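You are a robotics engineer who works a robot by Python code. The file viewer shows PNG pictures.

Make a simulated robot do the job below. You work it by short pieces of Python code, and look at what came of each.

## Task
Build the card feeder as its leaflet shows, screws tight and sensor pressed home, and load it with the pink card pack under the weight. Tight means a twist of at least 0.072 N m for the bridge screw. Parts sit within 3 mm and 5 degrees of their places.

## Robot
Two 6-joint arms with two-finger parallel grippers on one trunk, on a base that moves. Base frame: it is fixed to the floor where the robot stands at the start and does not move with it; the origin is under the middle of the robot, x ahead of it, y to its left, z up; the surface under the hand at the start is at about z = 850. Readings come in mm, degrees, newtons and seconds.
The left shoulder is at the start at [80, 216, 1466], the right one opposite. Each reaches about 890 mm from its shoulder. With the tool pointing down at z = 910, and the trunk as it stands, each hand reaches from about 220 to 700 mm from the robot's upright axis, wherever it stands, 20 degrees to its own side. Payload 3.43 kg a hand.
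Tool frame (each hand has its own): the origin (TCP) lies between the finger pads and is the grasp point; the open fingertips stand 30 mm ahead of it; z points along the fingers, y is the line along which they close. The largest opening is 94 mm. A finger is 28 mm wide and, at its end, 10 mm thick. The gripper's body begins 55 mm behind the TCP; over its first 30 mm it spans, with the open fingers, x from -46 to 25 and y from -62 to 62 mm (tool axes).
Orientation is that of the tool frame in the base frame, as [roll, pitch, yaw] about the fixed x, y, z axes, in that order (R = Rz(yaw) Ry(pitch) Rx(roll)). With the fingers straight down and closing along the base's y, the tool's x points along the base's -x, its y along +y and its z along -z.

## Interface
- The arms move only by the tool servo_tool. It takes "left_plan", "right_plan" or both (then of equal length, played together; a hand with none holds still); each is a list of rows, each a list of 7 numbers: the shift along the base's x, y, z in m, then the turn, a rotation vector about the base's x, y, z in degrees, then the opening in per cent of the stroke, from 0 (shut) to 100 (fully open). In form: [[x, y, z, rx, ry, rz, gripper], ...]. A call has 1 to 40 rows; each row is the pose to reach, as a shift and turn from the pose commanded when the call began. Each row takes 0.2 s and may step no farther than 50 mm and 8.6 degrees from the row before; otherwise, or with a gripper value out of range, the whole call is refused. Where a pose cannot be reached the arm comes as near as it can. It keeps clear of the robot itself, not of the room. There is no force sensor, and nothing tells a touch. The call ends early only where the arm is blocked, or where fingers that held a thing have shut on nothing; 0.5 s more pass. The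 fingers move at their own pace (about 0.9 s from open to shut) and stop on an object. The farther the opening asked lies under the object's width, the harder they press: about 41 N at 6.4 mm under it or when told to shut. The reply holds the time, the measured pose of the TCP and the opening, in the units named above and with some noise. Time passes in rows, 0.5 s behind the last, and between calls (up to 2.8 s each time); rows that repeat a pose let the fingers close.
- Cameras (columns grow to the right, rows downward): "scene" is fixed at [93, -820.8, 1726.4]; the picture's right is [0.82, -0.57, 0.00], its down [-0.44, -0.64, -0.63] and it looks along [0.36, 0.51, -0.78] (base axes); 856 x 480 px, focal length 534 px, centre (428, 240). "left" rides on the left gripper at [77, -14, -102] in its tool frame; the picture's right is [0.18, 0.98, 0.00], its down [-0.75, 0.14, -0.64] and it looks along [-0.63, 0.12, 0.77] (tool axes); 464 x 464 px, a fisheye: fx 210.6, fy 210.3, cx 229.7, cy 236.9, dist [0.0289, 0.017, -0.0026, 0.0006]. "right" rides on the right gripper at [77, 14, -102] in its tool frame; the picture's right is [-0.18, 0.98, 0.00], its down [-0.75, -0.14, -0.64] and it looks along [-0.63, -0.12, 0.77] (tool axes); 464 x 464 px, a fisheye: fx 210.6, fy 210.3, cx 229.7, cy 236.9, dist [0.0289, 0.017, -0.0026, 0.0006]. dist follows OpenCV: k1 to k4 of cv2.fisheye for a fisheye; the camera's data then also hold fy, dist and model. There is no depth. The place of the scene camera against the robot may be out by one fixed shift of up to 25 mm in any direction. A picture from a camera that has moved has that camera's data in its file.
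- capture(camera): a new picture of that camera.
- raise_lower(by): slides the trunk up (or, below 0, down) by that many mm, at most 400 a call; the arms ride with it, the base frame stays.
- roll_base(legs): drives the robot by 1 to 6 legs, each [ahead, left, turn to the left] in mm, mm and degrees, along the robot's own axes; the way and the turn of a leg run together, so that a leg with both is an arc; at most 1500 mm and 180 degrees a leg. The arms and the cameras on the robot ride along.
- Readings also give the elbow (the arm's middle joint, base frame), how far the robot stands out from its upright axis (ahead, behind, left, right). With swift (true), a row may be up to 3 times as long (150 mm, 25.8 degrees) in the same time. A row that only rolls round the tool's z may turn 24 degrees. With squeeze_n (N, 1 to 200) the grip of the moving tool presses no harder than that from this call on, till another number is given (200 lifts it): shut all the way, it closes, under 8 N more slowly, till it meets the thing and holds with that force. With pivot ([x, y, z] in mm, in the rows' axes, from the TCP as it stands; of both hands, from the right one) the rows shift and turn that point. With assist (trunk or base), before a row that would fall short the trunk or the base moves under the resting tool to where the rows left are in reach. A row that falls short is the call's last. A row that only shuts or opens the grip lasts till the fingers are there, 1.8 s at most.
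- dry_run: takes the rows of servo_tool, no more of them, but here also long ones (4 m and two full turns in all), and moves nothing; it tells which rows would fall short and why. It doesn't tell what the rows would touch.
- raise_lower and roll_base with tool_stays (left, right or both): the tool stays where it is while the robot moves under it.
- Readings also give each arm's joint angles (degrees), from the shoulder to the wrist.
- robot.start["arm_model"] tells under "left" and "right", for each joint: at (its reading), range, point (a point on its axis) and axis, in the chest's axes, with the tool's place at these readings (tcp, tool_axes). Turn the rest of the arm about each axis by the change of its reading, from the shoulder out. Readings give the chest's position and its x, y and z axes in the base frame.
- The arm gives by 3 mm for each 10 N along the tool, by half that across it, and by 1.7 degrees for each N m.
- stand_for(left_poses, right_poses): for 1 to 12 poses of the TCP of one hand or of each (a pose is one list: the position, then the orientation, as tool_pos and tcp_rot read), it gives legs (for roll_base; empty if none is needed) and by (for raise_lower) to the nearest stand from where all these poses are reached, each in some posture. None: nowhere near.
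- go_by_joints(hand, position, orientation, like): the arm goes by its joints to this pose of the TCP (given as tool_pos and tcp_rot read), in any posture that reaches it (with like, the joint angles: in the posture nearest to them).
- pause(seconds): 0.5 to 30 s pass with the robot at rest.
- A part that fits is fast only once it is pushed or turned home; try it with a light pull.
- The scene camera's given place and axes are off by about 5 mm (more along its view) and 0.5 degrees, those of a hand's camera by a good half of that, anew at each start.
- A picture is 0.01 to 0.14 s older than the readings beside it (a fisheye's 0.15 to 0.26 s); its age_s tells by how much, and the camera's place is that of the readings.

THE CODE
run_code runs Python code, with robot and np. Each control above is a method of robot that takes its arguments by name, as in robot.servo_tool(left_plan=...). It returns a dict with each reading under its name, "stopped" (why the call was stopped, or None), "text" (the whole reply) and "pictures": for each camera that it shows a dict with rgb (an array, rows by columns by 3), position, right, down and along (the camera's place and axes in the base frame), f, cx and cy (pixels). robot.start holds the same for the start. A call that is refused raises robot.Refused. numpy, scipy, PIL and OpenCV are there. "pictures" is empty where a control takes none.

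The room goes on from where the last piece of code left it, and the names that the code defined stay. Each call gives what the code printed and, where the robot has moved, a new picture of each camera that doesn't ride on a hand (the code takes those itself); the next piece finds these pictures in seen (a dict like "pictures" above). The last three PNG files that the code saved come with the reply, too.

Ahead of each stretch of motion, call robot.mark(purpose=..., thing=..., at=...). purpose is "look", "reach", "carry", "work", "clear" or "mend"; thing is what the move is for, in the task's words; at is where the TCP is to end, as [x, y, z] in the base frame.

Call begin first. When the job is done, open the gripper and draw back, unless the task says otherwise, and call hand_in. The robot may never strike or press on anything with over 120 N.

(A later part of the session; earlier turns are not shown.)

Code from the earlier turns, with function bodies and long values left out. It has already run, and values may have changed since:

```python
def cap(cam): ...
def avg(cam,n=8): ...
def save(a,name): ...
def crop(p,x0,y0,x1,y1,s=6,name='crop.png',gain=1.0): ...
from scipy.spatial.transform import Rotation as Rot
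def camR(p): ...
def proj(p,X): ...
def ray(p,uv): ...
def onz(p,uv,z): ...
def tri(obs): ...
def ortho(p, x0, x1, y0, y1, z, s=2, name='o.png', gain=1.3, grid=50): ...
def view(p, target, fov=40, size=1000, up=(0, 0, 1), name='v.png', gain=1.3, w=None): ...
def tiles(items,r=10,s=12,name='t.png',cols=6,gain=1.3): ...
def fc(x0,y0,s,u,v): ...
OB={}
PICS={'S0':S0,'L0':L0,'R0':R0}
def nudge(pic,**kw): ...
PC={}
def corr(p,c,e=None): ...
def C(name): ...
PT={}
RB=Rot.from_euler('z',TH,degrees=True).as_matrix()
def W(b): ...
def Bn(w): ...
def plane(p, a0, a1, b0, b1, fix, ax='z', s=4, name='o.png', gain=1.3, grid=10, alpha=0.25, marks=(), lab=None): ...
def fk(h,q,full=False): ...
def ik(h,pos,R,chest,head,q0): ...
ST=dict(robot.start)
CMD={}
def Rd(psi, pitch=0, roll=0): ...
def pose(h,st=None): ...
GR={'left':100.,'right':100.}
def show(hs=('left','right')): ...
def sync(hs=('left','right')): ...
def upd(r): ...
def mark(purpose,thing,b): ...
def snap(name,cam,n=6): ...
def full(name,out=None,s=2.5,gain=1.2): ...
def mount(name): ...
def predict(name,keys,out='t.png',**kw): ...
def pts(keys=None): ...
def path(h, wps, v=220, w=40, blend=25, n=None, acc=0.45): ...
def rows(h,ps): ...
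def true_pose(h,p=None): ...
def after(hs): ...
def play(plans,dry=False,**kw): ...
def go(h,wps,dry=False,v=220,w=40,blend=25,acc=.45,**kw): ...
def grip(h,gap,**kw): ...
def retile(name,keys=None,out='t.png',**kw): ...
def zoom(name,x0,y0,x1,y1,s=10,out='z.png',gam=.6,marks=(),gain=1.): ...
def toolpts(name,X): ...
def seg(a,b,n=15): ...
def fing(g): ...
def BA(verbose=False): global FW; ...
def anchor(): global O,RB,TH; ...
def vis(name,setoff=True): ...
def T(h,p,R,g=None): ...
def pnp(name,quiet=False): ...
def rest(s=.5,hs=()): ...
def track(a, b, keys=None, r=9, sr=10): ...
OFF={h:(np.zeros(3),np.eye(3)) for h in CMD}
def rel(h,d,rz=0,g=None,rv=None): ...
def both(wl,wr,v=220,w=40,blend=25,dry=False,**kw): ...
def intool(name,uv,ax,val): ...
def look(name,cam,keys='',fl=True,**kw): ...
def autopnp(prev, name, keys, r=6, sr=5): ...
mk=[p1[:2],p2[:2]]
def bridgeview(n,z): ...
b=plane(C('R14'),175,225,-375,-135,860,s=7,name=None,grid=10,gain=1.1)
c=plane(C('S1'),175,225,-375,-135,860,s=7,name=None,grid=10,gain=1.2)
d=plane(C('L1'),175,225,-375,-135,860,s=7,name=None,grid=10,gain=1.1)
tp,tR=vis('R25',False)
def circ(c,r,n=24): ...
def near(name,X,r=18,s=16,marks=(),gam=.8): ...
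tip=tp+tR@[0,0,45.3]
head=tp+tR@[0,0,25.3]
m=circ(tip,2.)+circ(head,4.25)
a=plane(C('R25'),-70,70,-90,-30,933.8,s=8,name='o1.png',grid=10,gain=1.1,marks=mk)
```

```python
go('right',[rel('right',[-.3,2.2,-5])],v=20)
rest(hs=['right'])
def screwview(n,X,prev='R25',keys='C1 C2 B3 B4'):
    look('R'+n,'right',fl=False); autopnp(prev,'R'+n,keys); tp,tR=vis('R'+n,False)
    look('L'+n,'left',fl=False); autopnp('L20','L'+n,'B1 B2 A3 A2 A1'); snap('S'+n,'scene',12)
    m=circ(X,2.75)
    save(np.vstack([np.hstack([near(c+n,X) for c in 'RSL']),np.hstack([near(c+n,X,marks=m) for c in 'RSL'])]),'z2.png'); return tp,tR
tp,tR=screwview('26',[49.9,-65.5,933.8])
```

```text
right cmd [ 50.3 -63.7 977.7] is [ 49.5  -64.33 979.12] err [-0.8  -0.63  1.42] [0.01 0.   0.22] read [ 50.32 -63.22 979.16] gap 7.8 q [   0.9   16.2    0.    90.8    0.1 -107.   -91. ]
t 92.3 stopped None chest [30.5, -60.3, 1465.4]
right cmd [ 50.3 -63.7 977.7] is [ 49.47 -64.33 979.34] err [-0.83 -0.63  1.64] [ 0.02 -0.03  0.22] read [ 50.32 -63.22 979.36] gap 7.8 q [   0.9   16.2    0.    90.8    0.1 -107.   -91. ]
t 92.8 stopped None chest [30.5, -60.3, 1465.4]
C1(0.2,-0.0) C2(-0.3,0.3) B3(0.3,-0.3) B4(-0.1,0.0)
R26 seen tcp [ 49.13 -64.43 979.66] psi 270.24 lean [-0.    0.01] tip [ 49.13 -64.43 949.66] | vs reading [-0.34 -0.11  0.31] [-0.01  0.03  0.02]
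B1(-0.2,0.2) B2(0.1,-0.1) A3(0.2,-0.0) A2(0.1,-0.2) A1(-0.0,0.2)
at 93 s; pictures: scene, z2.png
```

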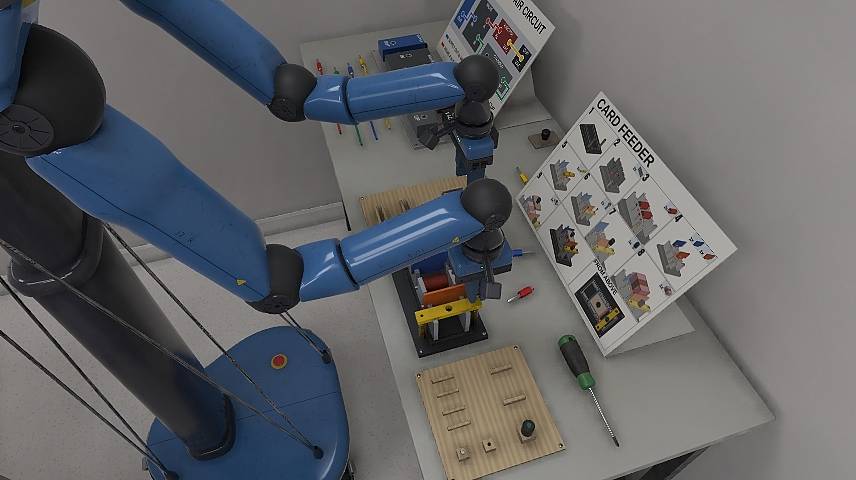

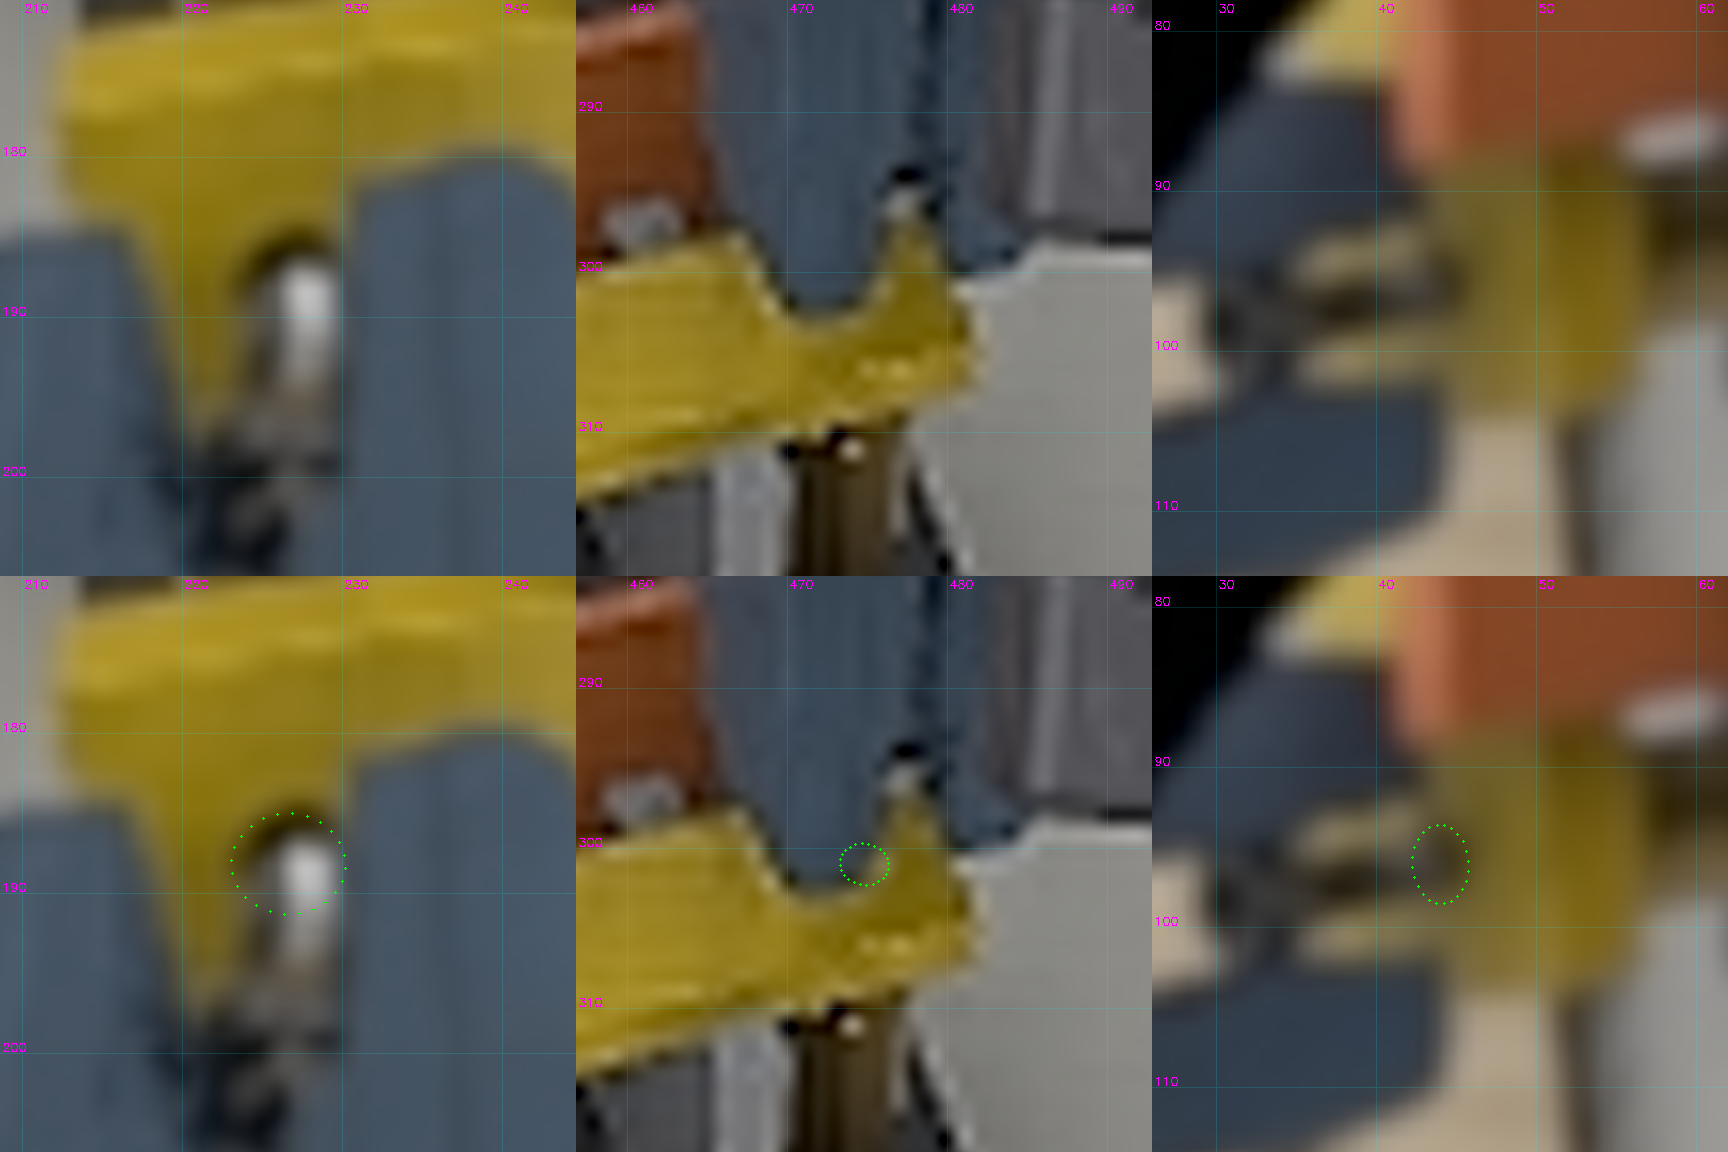

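```python
go('right',[rel('right',[.7,.2,-1]),rel('right',[.8,.2,-12.5])],v=15)
rest(hs=['right'])
tp,tR=screwview('27',[49.9,-65.5,933.8])
```

```text
right cmd [ 51.1 -63.5 965.2] is [ 49.32 -64.89 967.27] err [-1.78 -1.39  2.07] [-0.01  0.07  0.24] read [ 49.64 -64.37 966.96] gap 7.7 q [   1.    15.9    0.    88.8    0.  -104.9  -91. ]
t 94.3 stopped None chest [30.5, -60.6, 1465.3]
right cmd [ 51.1 -63.5 965.2] is [ 49.41 -64.88 967.24] err [-1.69 -1.38  2.04] [-0.03  0.08  0.25] read [ 49.64 -64.37 966.96] gap 7.8 q [   0.9   15.9    0.    88.8    0.  -104.9  -91. ]
t 94.8 stopped None chest [30.5, -60.7, 1465.4]
C1(0.0,-0.1) C2(-0.2,0.1) B3(0.4,-0.3) B4(-0.2,0.3)
R27 seen tcp [ 49.46 -64.97 967.04] psi 270.23 lean [-0.07 -0.04] tip [ 49.42 -64.99 937.04] | vs reading [ 0.05 -0.09 -0.2 ] [-0.01 -0.01 -0.02]
B1(-0.2,0.2) B2(0.2,-0.3) A3(0.2,0.1) A2(-0.1,-0.1) A1(-0.1,0.0)
at 95 s; pictures: scene, z2.png
```

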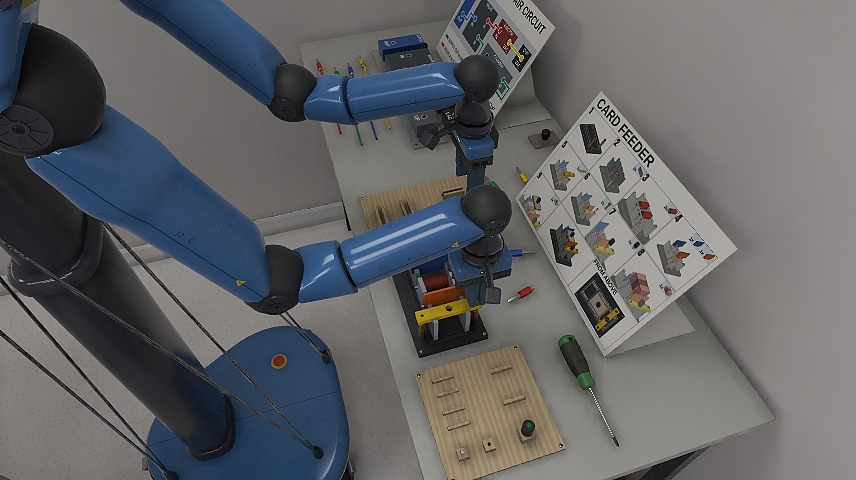

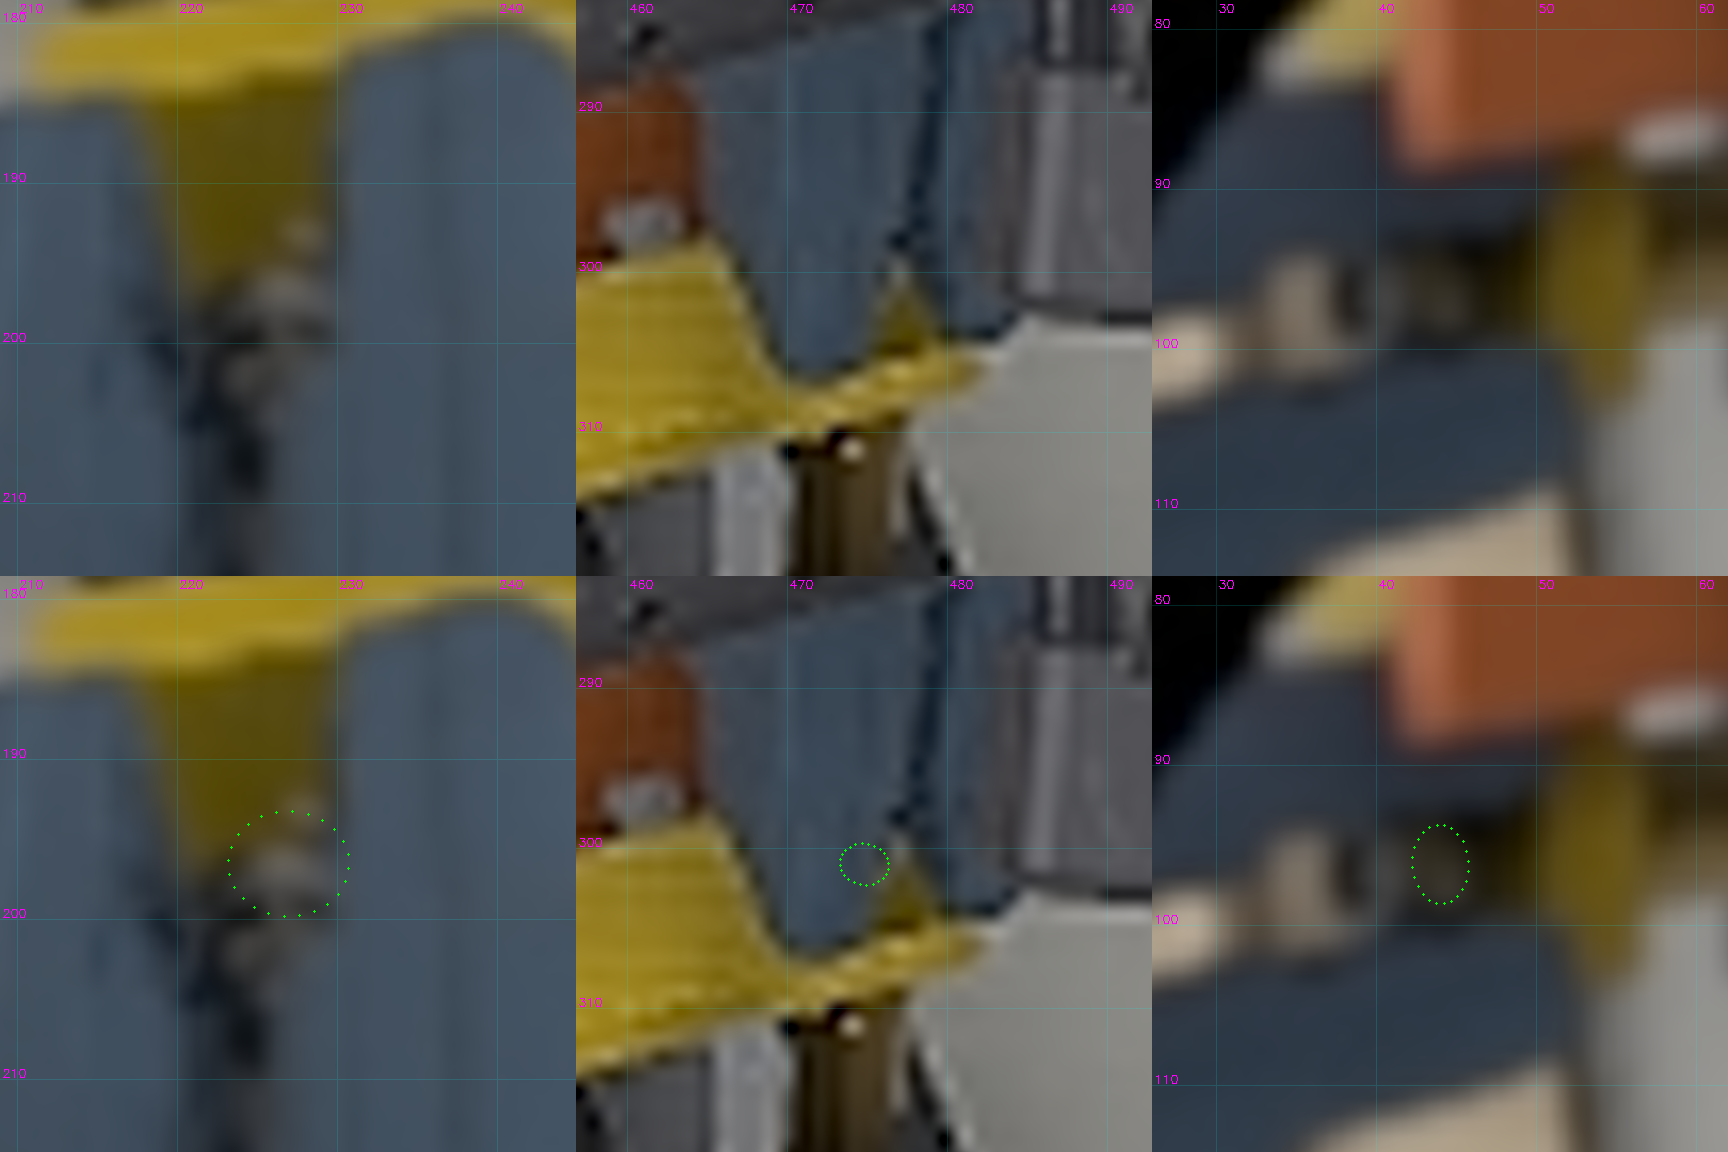

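```python
def spin(h,deg,piv=(0,0,0),dz=0,step=20,dz0=0,g=None,base=None):
    # turn about the vertical through the tool point piv; dz0 is added in the first rows, dz evenly
    p0,R0_=base or CMD[h]; c=p0+R0_@np.array(piv,float); n=int(np.ceil(abs(deg)/step))+1
    w=np.ones(n); w[0]=w[-1]=.5; s=np.cumsum(w)/w.sum(); out=[]
    for i,f in enumerate(s):
        Rz=Rot.from_euler('z',deg*f,degrees=True).as_matrix()
        out.append((c+Rz@(p0-c)+[0,0,dz*f+dz0*min(1,(i+1)/2)],Rz@R0_,GR[h] if g is None else g))
    return out
mark('work','screw',[50,-65.3,965.5])
ps=spin('right',-250,piv=(.9,0,0),dz=-.6,dz0=-1.8)
play({'right':ps},dry=True)
try: r=play({'right':ps})
except robot.Refused as e: print('refused',e)
else:
    rest(hs=['right']); look('R28','right'); look('L28','left',fl=False); autopnp('L20','L28','B1 B2 A3 A2 A1')
```

```text
right hand would fall short: row 10, 11, 12, 13, 14 (row 10: joint 6 at its end (1 is at the shoulder); short by 2.0 mm and 95.0 degrees; another posture of the arm reaches the last pose; with assist the robot looks for a place from which the rows are in reach)
right cmd [ 50.25 -64.71 962.8 ] is [ 50.57 -64.38 966.02] err [0.31 0.33 3.22] [-0.05  0.38 -0.11] read [ 48.16 -65.68 966.26] gap 7.8 q [   1.    16.     0.    88.5   -0.2 -104.9  159.1]
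t 98.0 stopped None chest [29.1, -61.2, 1465.7]
right cmd [ 50.25 -64.71 962.8 ] is [ 50.55 -64.36 966.  ] err [0.3  0.35 3.2 ] [-0.06  0.36 -0.14] read [ 48.16 -65.68 966.26] gap 7.8 q [   1.    16.     0.    88.5   -0.2 -104.9  159.1]
t 98.5 stopped None chest [29.1, -61.2, 1465.7]
B1(-0.1,0.3) B2(0.0,-0.2) A3(-0.0,0.1) A2(0.2,-0.2) A1(0.0,0.1)
at 98 s; pictures: scene, R28.png
```

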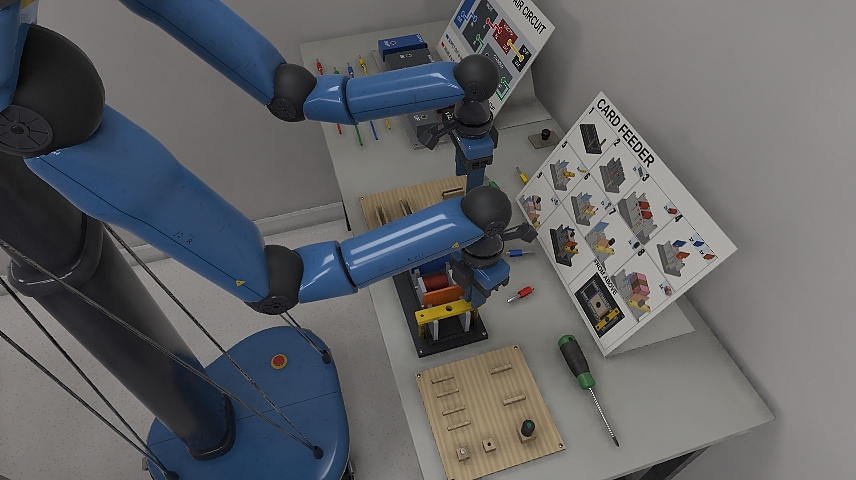

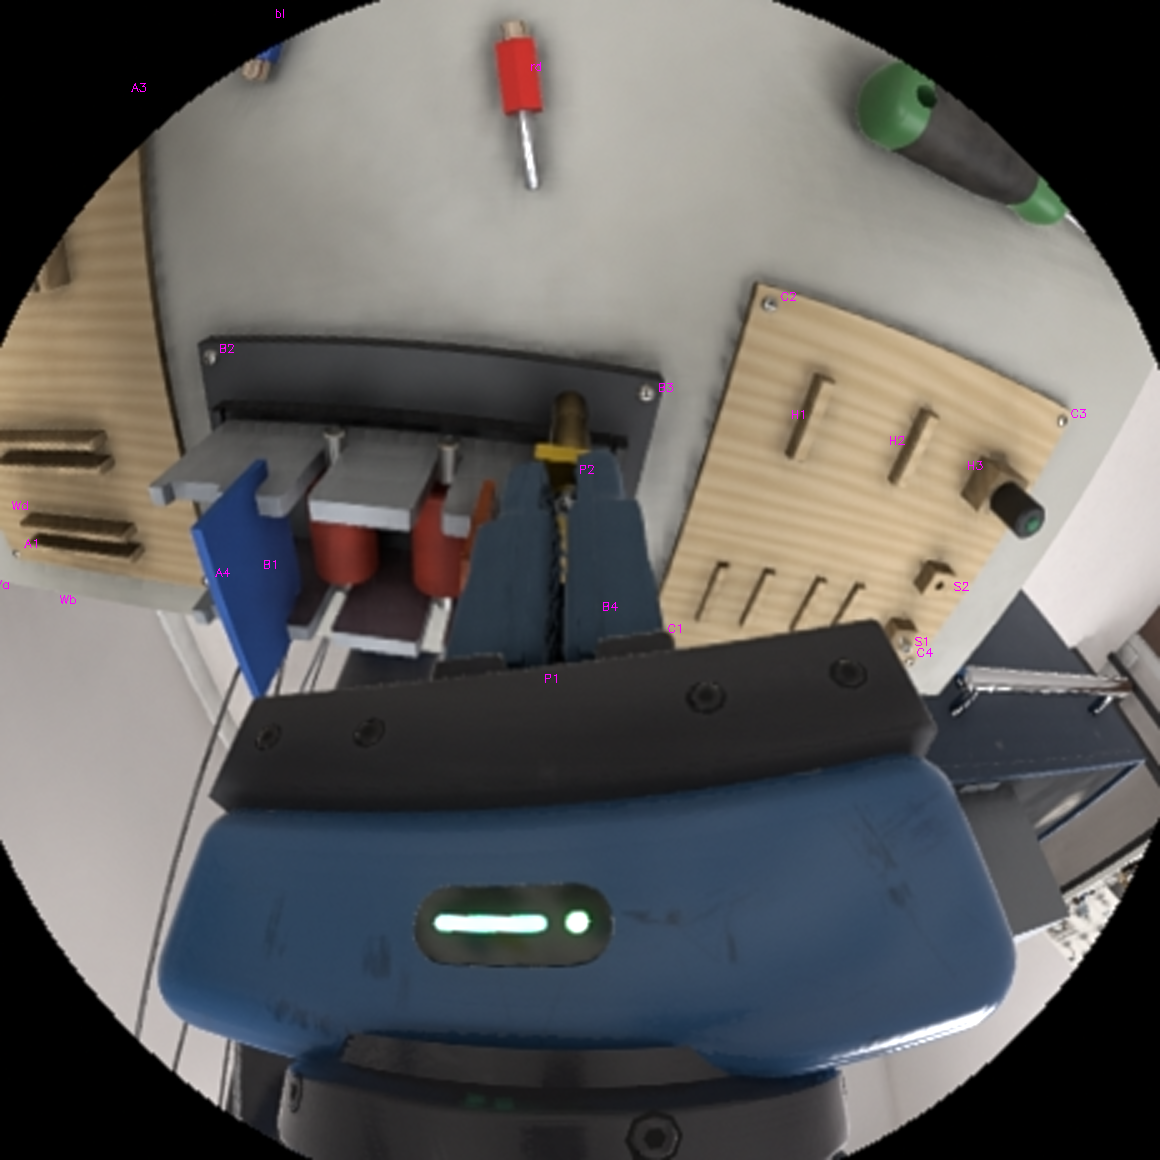

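```python
def rows(h,ps):
    p0,R0_=CMD[h]; out=[]; prev=np.zeros(3)
    for p,R,g in ps:
        rv=np.degrees(RB@Rot.from_matrix(R@R0_.T).as_rotvec()); a=np.linalg.norm(rv)
        if a>1e-6:
            alt=rv*(1-360/a)
            if np.linalg.norm(alt-prev)<np.linalg.norm(rv-prev): rv=alt
        prev=rv; out.append([*map(float,RB@(p-p0)/1000),*map(float,rv),float(np.clip(g,0,100))])
    return out
predict('R28','B2 B3 C2 C3'.split())
go('right',[rel('right',[0,0,4.2])],v=15)
rest(hs=['right']); look('R29','right',fl=False); look('L29','left',fl=False)
pnp('R28'); autopnp('R28','R29','B2 B3 C2 C3'); _=vis('R28',False); _=vis('R29',False)
X=[49.9,-65.5,933.8]
save(np.vstack([np.hstack([near(n,X) for n in ['R28','R29']]),np.hstack([near(n,X) for n in ['L28','L29']])]),'z2.png')
```

```text
right cmd [ 50.25 -64.71 967.  ] is [ 50.57 -64.41 966.04] err [ 0.31  0.29 -0.96] [-0.06  0.46 -0.14] read [ 48.26 -65.65 966.26] gap 7.8 q [   1.    15.9    0.    88.8   -0.2 -105.1  159.1]
t 99.2 stopped None chest [29.8, -62.5, 1464.8]
right cmd [ 50.25 -64.71 967.  ] is [ 50.49 -64.38 966.06] err [ 0.23  0.33 -0.94] [-0.05  0.48 -0.1 ] read [ 48.29 -65.74 966.26] gap 7.8 q [   1.    15.9    0.    88.8   -0.2 -105.1  159.1]
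t 99.7 stopped None chest [29.9, -62.6, 1464.9]
B2(0.0,0.0) B3(0.0,0.0) C2(0.0,0.0) C3(0.0,0.0)
B2(0.0,0.0) B3(0.1,-0.1) C2(-0.1,0.0) C3(-0.0,0.0)
R28 seen tcp [ 50.49 -64.39 966.01] psi 19.86 lean [-0.36 -0.06] tip [ 50.3  -64.43 936.01] | vs reading [-0. -0. -0.] [-0.  0.  0.]
R29 seen tcp [ 50.53 -64.47 965.93] psi 19.90 lean [-0.47 -0.06] tip [ 50.28 -64.51 935.93] | vs reading [ 0.04 -0.1  -0.14] [-0.01 -0.01  0.  ]
at 100 s; pictures: scene, t.png, z2.png
```

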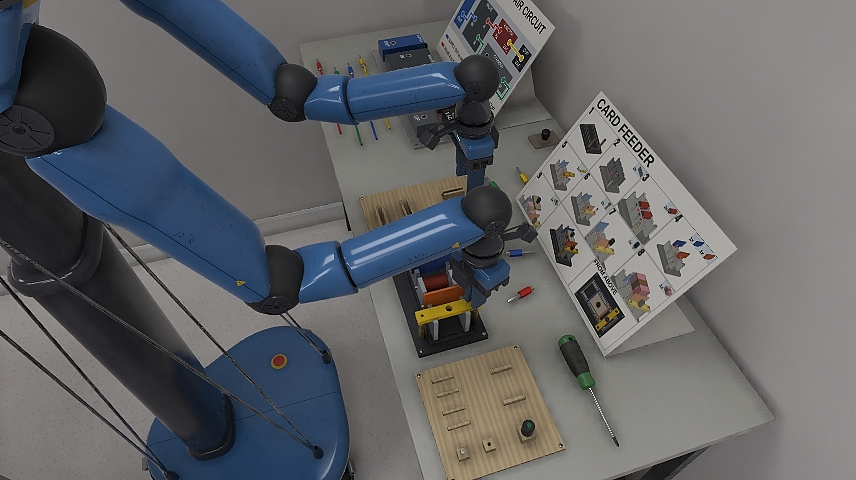

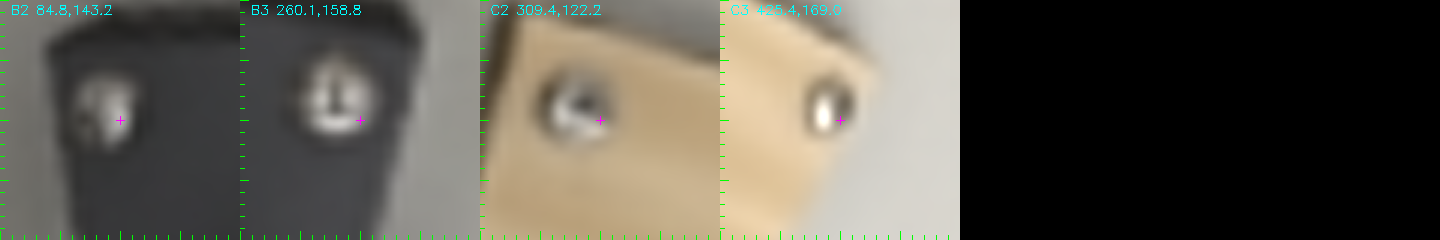

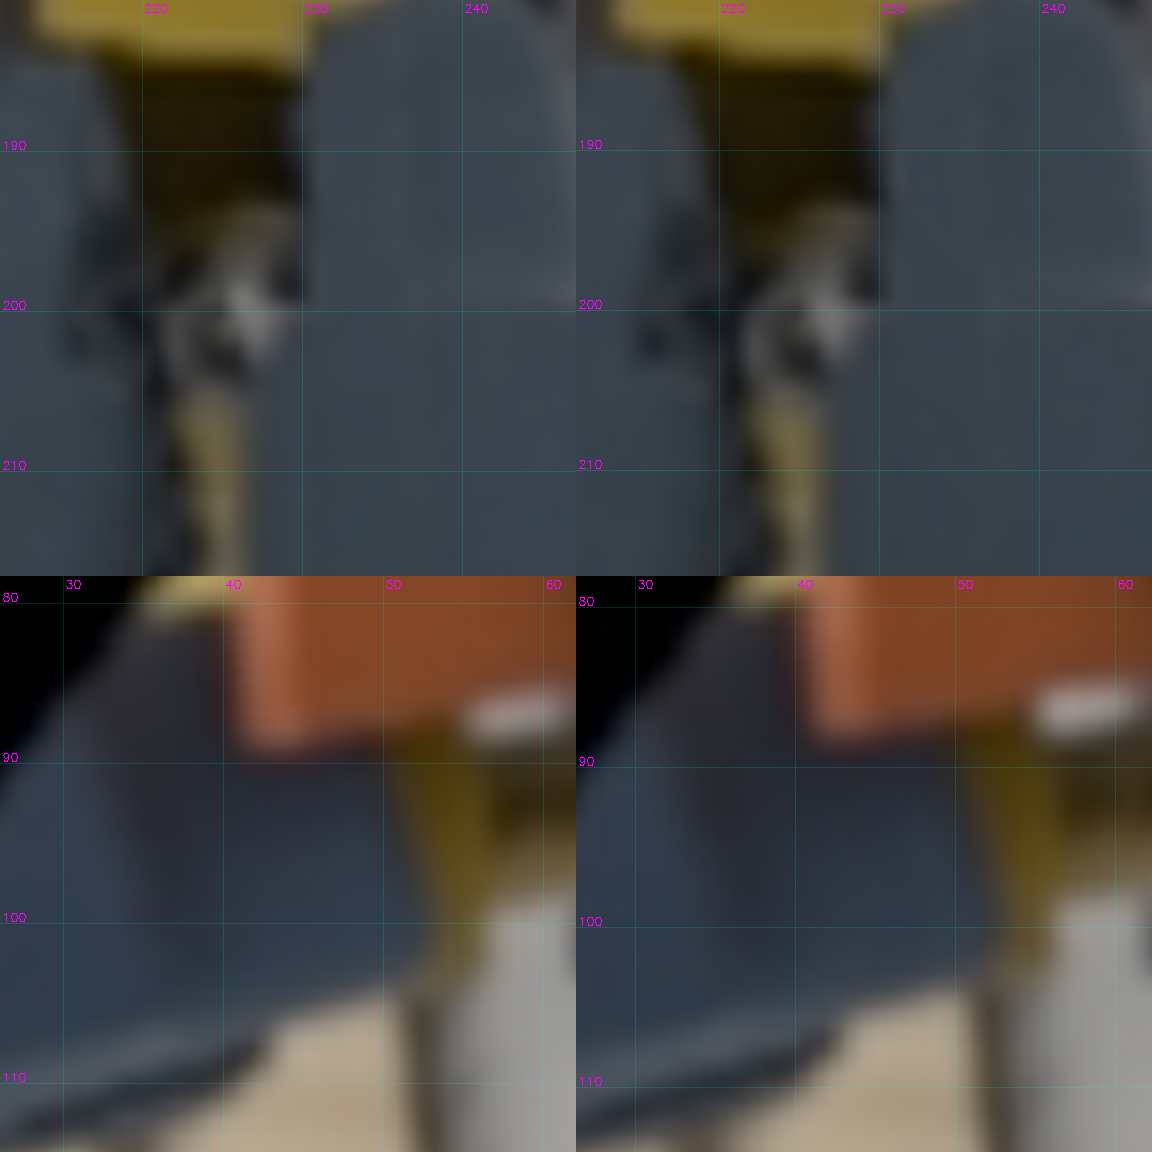

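```python
nudge('R28',B2=(-1.2,-.8),B3=(-1.7,-1.8),C2=(-2,-1.1),C3=(-.9,-1)); OB.pop('R29'); pnp('R28'); _=vis('R28',False)
mark('clear','screw',[50,-65,1000])
go('right',[rel('right',[0,0,-2.2],g=14)])
OFF['right']=(np.array([-.7,-.5,1.7]),np.eye(3))
mark('reach','screw',[-50,-289.4,899.5])
go('right',[rel('right',[0,0,22]),T('right',[35,-120,990],Rd(80),20),T('right',[-10,-210,975],Rd(180)),T('right',[-50,-289.3,945],Rd(270)),T('right',[-50,-289.3,910],Rd(270))],v=170,w=100,blend=10)
rest(hs=['right'])
look('R30','right'); autopnp('R23','R30','C3 C4'); OB['R30']['S1']=tuple(proj(C('R30'),PT['S1'])); _=vis('R30',False)
retile('R30',r=14,s=12,cols=3)
snap('S30','scene',12); crop(PICS['S30'],395,240,505,345,9,'c1.png',1.3)
```

```text
B2(0.0,-0.0) B3(0.1,0.6) C2(0.4,-0.1) C3(-0.1,-0.1)
R28 seen tcp [ 49.86 -66.01 966.69] psi 19.89 lean [-0.42 -0.16] tip [ 49.64 -66.1  936.69] | vs reading [-0.63 -1.62  0.68] [-0.09  0.06  0.03]
right cmd [ 50.25 -64.71 964.8 ] is [ 51.25 -64.08 964.96] err [1.   0.62 0.16] [ 0.08 -0.09 -0.2 ] read [ 49.75 -65.7  964.46] gap 14.0 q [   1.1   15.8    0.    88.7    0.1 -104.5  159.2]
t 101.2 stopped None chest [30.9, -60.2, 1465.5]
Traceback (most recent call last):
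  File "code61", line 7, in <module>
    go('right',[rel('right',[0,0,22]),T('right',[35,-120,990],Rd(80),20),T('right',[-10,-210,975],Rd(180)),T('right',[-50,-289.3,945],Rd(270)),T('right',[-50,-289.3,910],Rd(270))],v=170,w=100,blend=10)
    ~~^^^^^^^^^^^^^^^^^^^^^^^^^^^^^^^^^^^^^^^^^^^^^^^^^^^^^^^^^^^^^^^^^^^^^^^^^^^^^^^^^^^^^^^^^^^^^^^^^^^^^^^^^^^^^^^^^^^^^^^^^^^^^^^^^^^^^^^^^^^^^^^^^^^^^^^^^^^^^^^^^^^^^^^^^^^^^^^^^^^^^^^^^^^^^^^^^^^
  File "code12", line 55, in go
    return play({h:path(h,wps,v,w,blend,acc=acc)},dry,**kw)
  File "code12", line 49, in play
    r=upd(robot.servo_tool(**a,**kw))
          ~~~~~~~~~~~~~~~~^^^^^^^^^^
Refused: row 3 steps farther than a row can; nothing moved
at 101 s; pictures: scene
```

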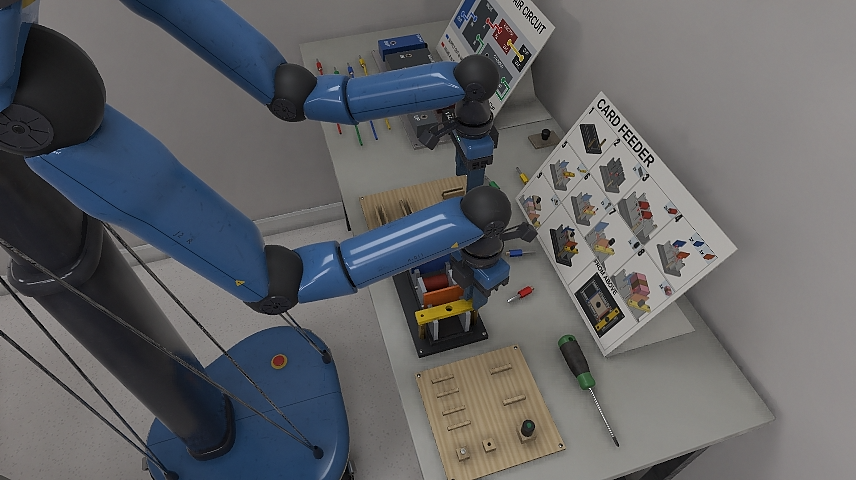

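```python
go('right',[rel('right',[0,0,22]),T('right',[35,-120,990],Rd(80),20),T('right',[-10,-210,975],Rd(180)),T('right',[-50,-289.3,945],Rd(270)),T('right',[-50,-289.3,910],Rd(270))],v=170,w=42,blend=10)
rest(hs=['right'])
look('R30','right'); autopnp('R23','R30','C3 C4'); OB['R30']['S1']=tuple(proj(C('R30'),PT['S1'])); _=vis('R30',False)
retile('R30',r=14,s=12,cols=3)
snap('S30','scene',12); crop(PICS['S30'],395,240,505,345,9,'c1.png',1.3)
```

```text
right cmd [ -49.3 -288.8  908.3] is [ -48.94 -289.1   909.47] err [ 0.36 -0.3   1.17] [0.05 0.01 0.15] read [ -48.74 -288.19  909.76] gap 19.7 q [  33.5   10.3    0.    86.2    0.1  -96.6 -123.6]
t 108.3 stopped None chest [30.6, -60.3, 1465.5]
right cmd [ -49.3 -288.8  908.3] is [ -50.69 -288.65  909.96] err [-1.39  0.15  1.66] [-0.01  0.04  0.08] read [ -51.18 -290.43  908.76] gap 19.7 q [  33.6   10.2    0.    86.3    0.1  -96.6 -123.5]
t 108.8 stopped None chest [30.6, -60.3, 1465.5]
C3(-0.1,-0.2) C4(0.0,0.1)
R30 seen tcp [ -50.62 -289.2   909.88] psi 270.02 lean [-0.05 -0.04] tip [ -50.64 -289.22  879.88] | vs reading [ 0.07 -0.55 -0.08] [-0.04  0.01 -0.06]
at 109 s; pictures: scene, R30.png, t.png, c1.png
```

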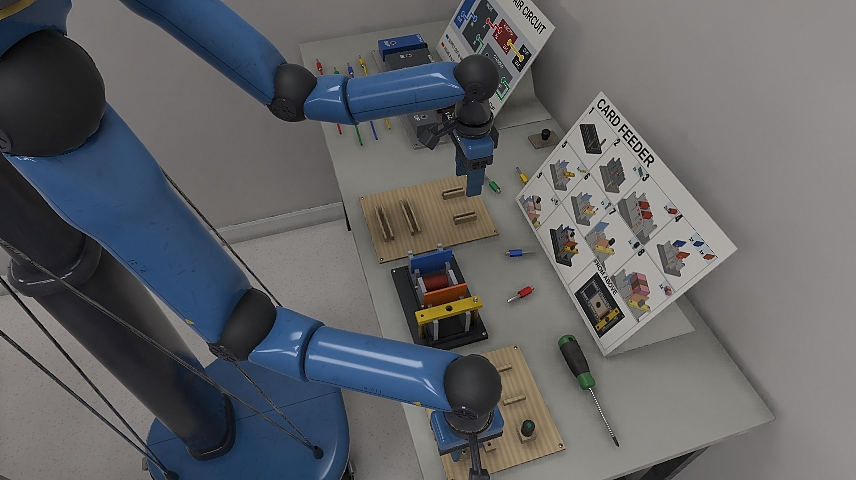

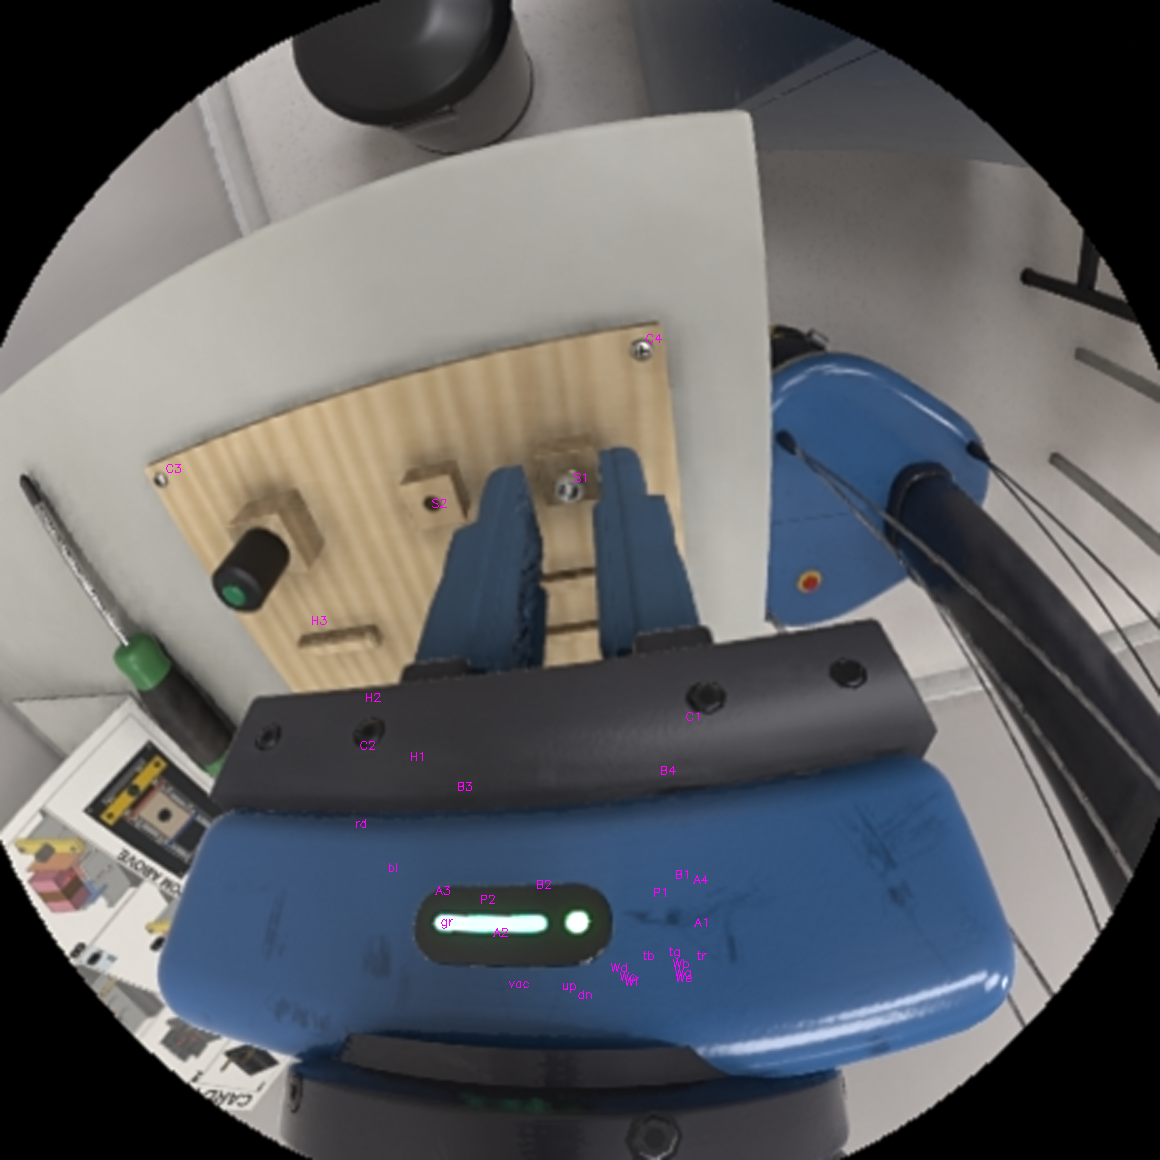

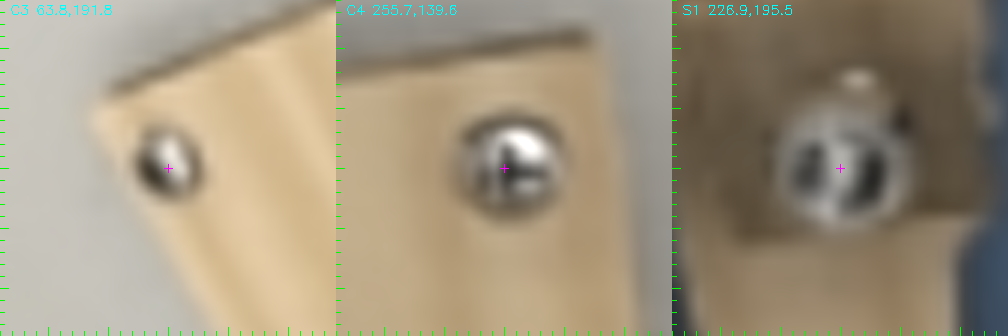

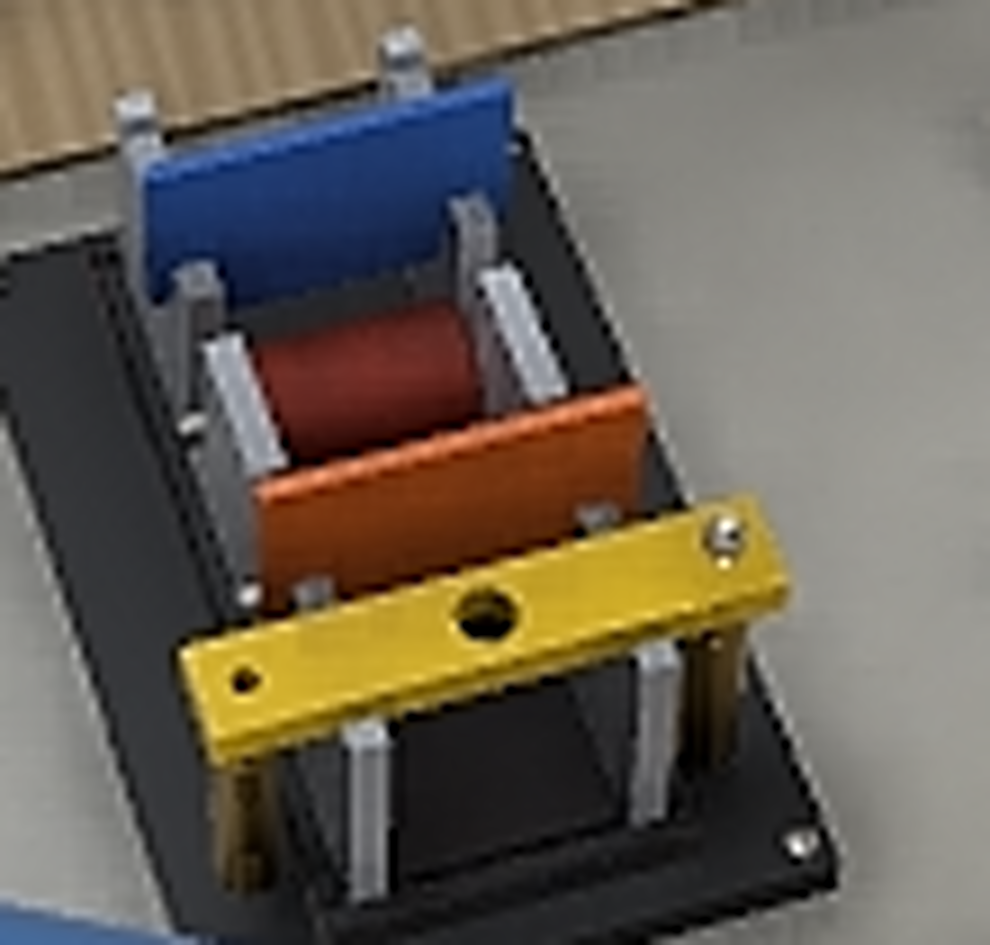

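```python
a=plane(C('S30'),-70,70,-90,-30,933.8,s=8,name='o1.png',grid=10,gain=1.1,marks=mk)
go('right',[rel('right',[.4,-.5,-10.2])],v=40)
grip('right',0); assert 4<ST['right_finger_gap']<11
OFF['right']=(np.array([-.5,-.3,1.6]),np.eye(3))
mark('carry','screw',[-49.8,-65.5,967])
go('right',[rel('right',[0,0,45]),T('right',[-49.8,-130,992],Rd(270)),T('right',[-49.8,-65.5,992],Rd(270)),T('right',[-49.8,-65.5,981],Rd(270))],v=150,blend=15)
rest(hs=['right'])
X=[-49.9,-65.6,933.8]
look('R31','right'); autopnp('R25','R31','C1 C2 B3 B4'); tp,tR=vis('R31',False); snap('S31','scene',12)
tip=tp+tR@[0,0,44.3]
save(np.vstack([np.hstack([near(n,X) for n in ['R31','S31']]+[zoom('R26',209,170,244.99,205.99,16,None,gam=.8)]),np.hstack([near(n,X,marks=circ(X,2.75)) for n in ['R31','S31']]+[zoom('R31',209,170,244.99,205.99,16,None,gam=.8)])]),'z2.png')
```

```text
right cmd [ -48.9 -289.3  898.1] is [ -48.81 -289.67  899.86] err [ 0.09 -0.37  1.76] [ 0.11 -0.08  0.07] read [ -49.84 -287.7   900.06] gap 19.7 q [  33.5   10.4    0.    84.4    0.1  -94.7 -123.5]
t 109.8 stopped None chest [30.6, -60.4, 1465.5]
right cmd [ -48.9 -289.3  898.1] is [ -49.32 -289.11  899.01] err [-0.42  0.19  0.91] [-0.05  0.04  0.06] read [ -51.61 -289.41  899.26] gap 8.0 q [  33.6   10.2    0.    84.4    0.1  -94.7 -123.5]
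t 110.5 stopped None chest [30.6, -60.4, 1465.5]
right cmd [-49.3 -65.2 979.4] is [-49.33 -64.2  980.22] err [-0.03  1.    0.82] [ 0.03 -0.01  0.1 ] read [-49.42 -64.77 980.66] gap 7.8 q [   1.4    0.8    0.   110.7    0.1 -111.5  -91.3]
t 113.5 stopped None chest [30.6, -60.3, 1465.5]
right cmd [-49.3 -65.2 979.4] is [-49.2  -64.28 980.42] err [0.1  0.92 1.02] [ 0.02 -0.02  0.11] read [-49.2  -64.8  980.76] gap 7.8 q [   1.4    0.8    0.   110.7    0.1 -111.5  -91.3]
t 114.0 stopped None chest [30.6, -60.4, 1465.5]
C1(0.1,-0.2) C2(-0.0,0.0) B3(0.1,-0.4) B4(-0.1,0.2)
R31 seen tcp [-49.53 -65.37 979.89] psi 270.07 lean [-0.03 -0.07] tip [-49.55 -65.41 949.89] | vs reading [-0.33 -1.09 -0.54] [-0.1   0.05 -0.04]
at 114 s; pictures: scene, o1.png, R31.png, z2.png
```

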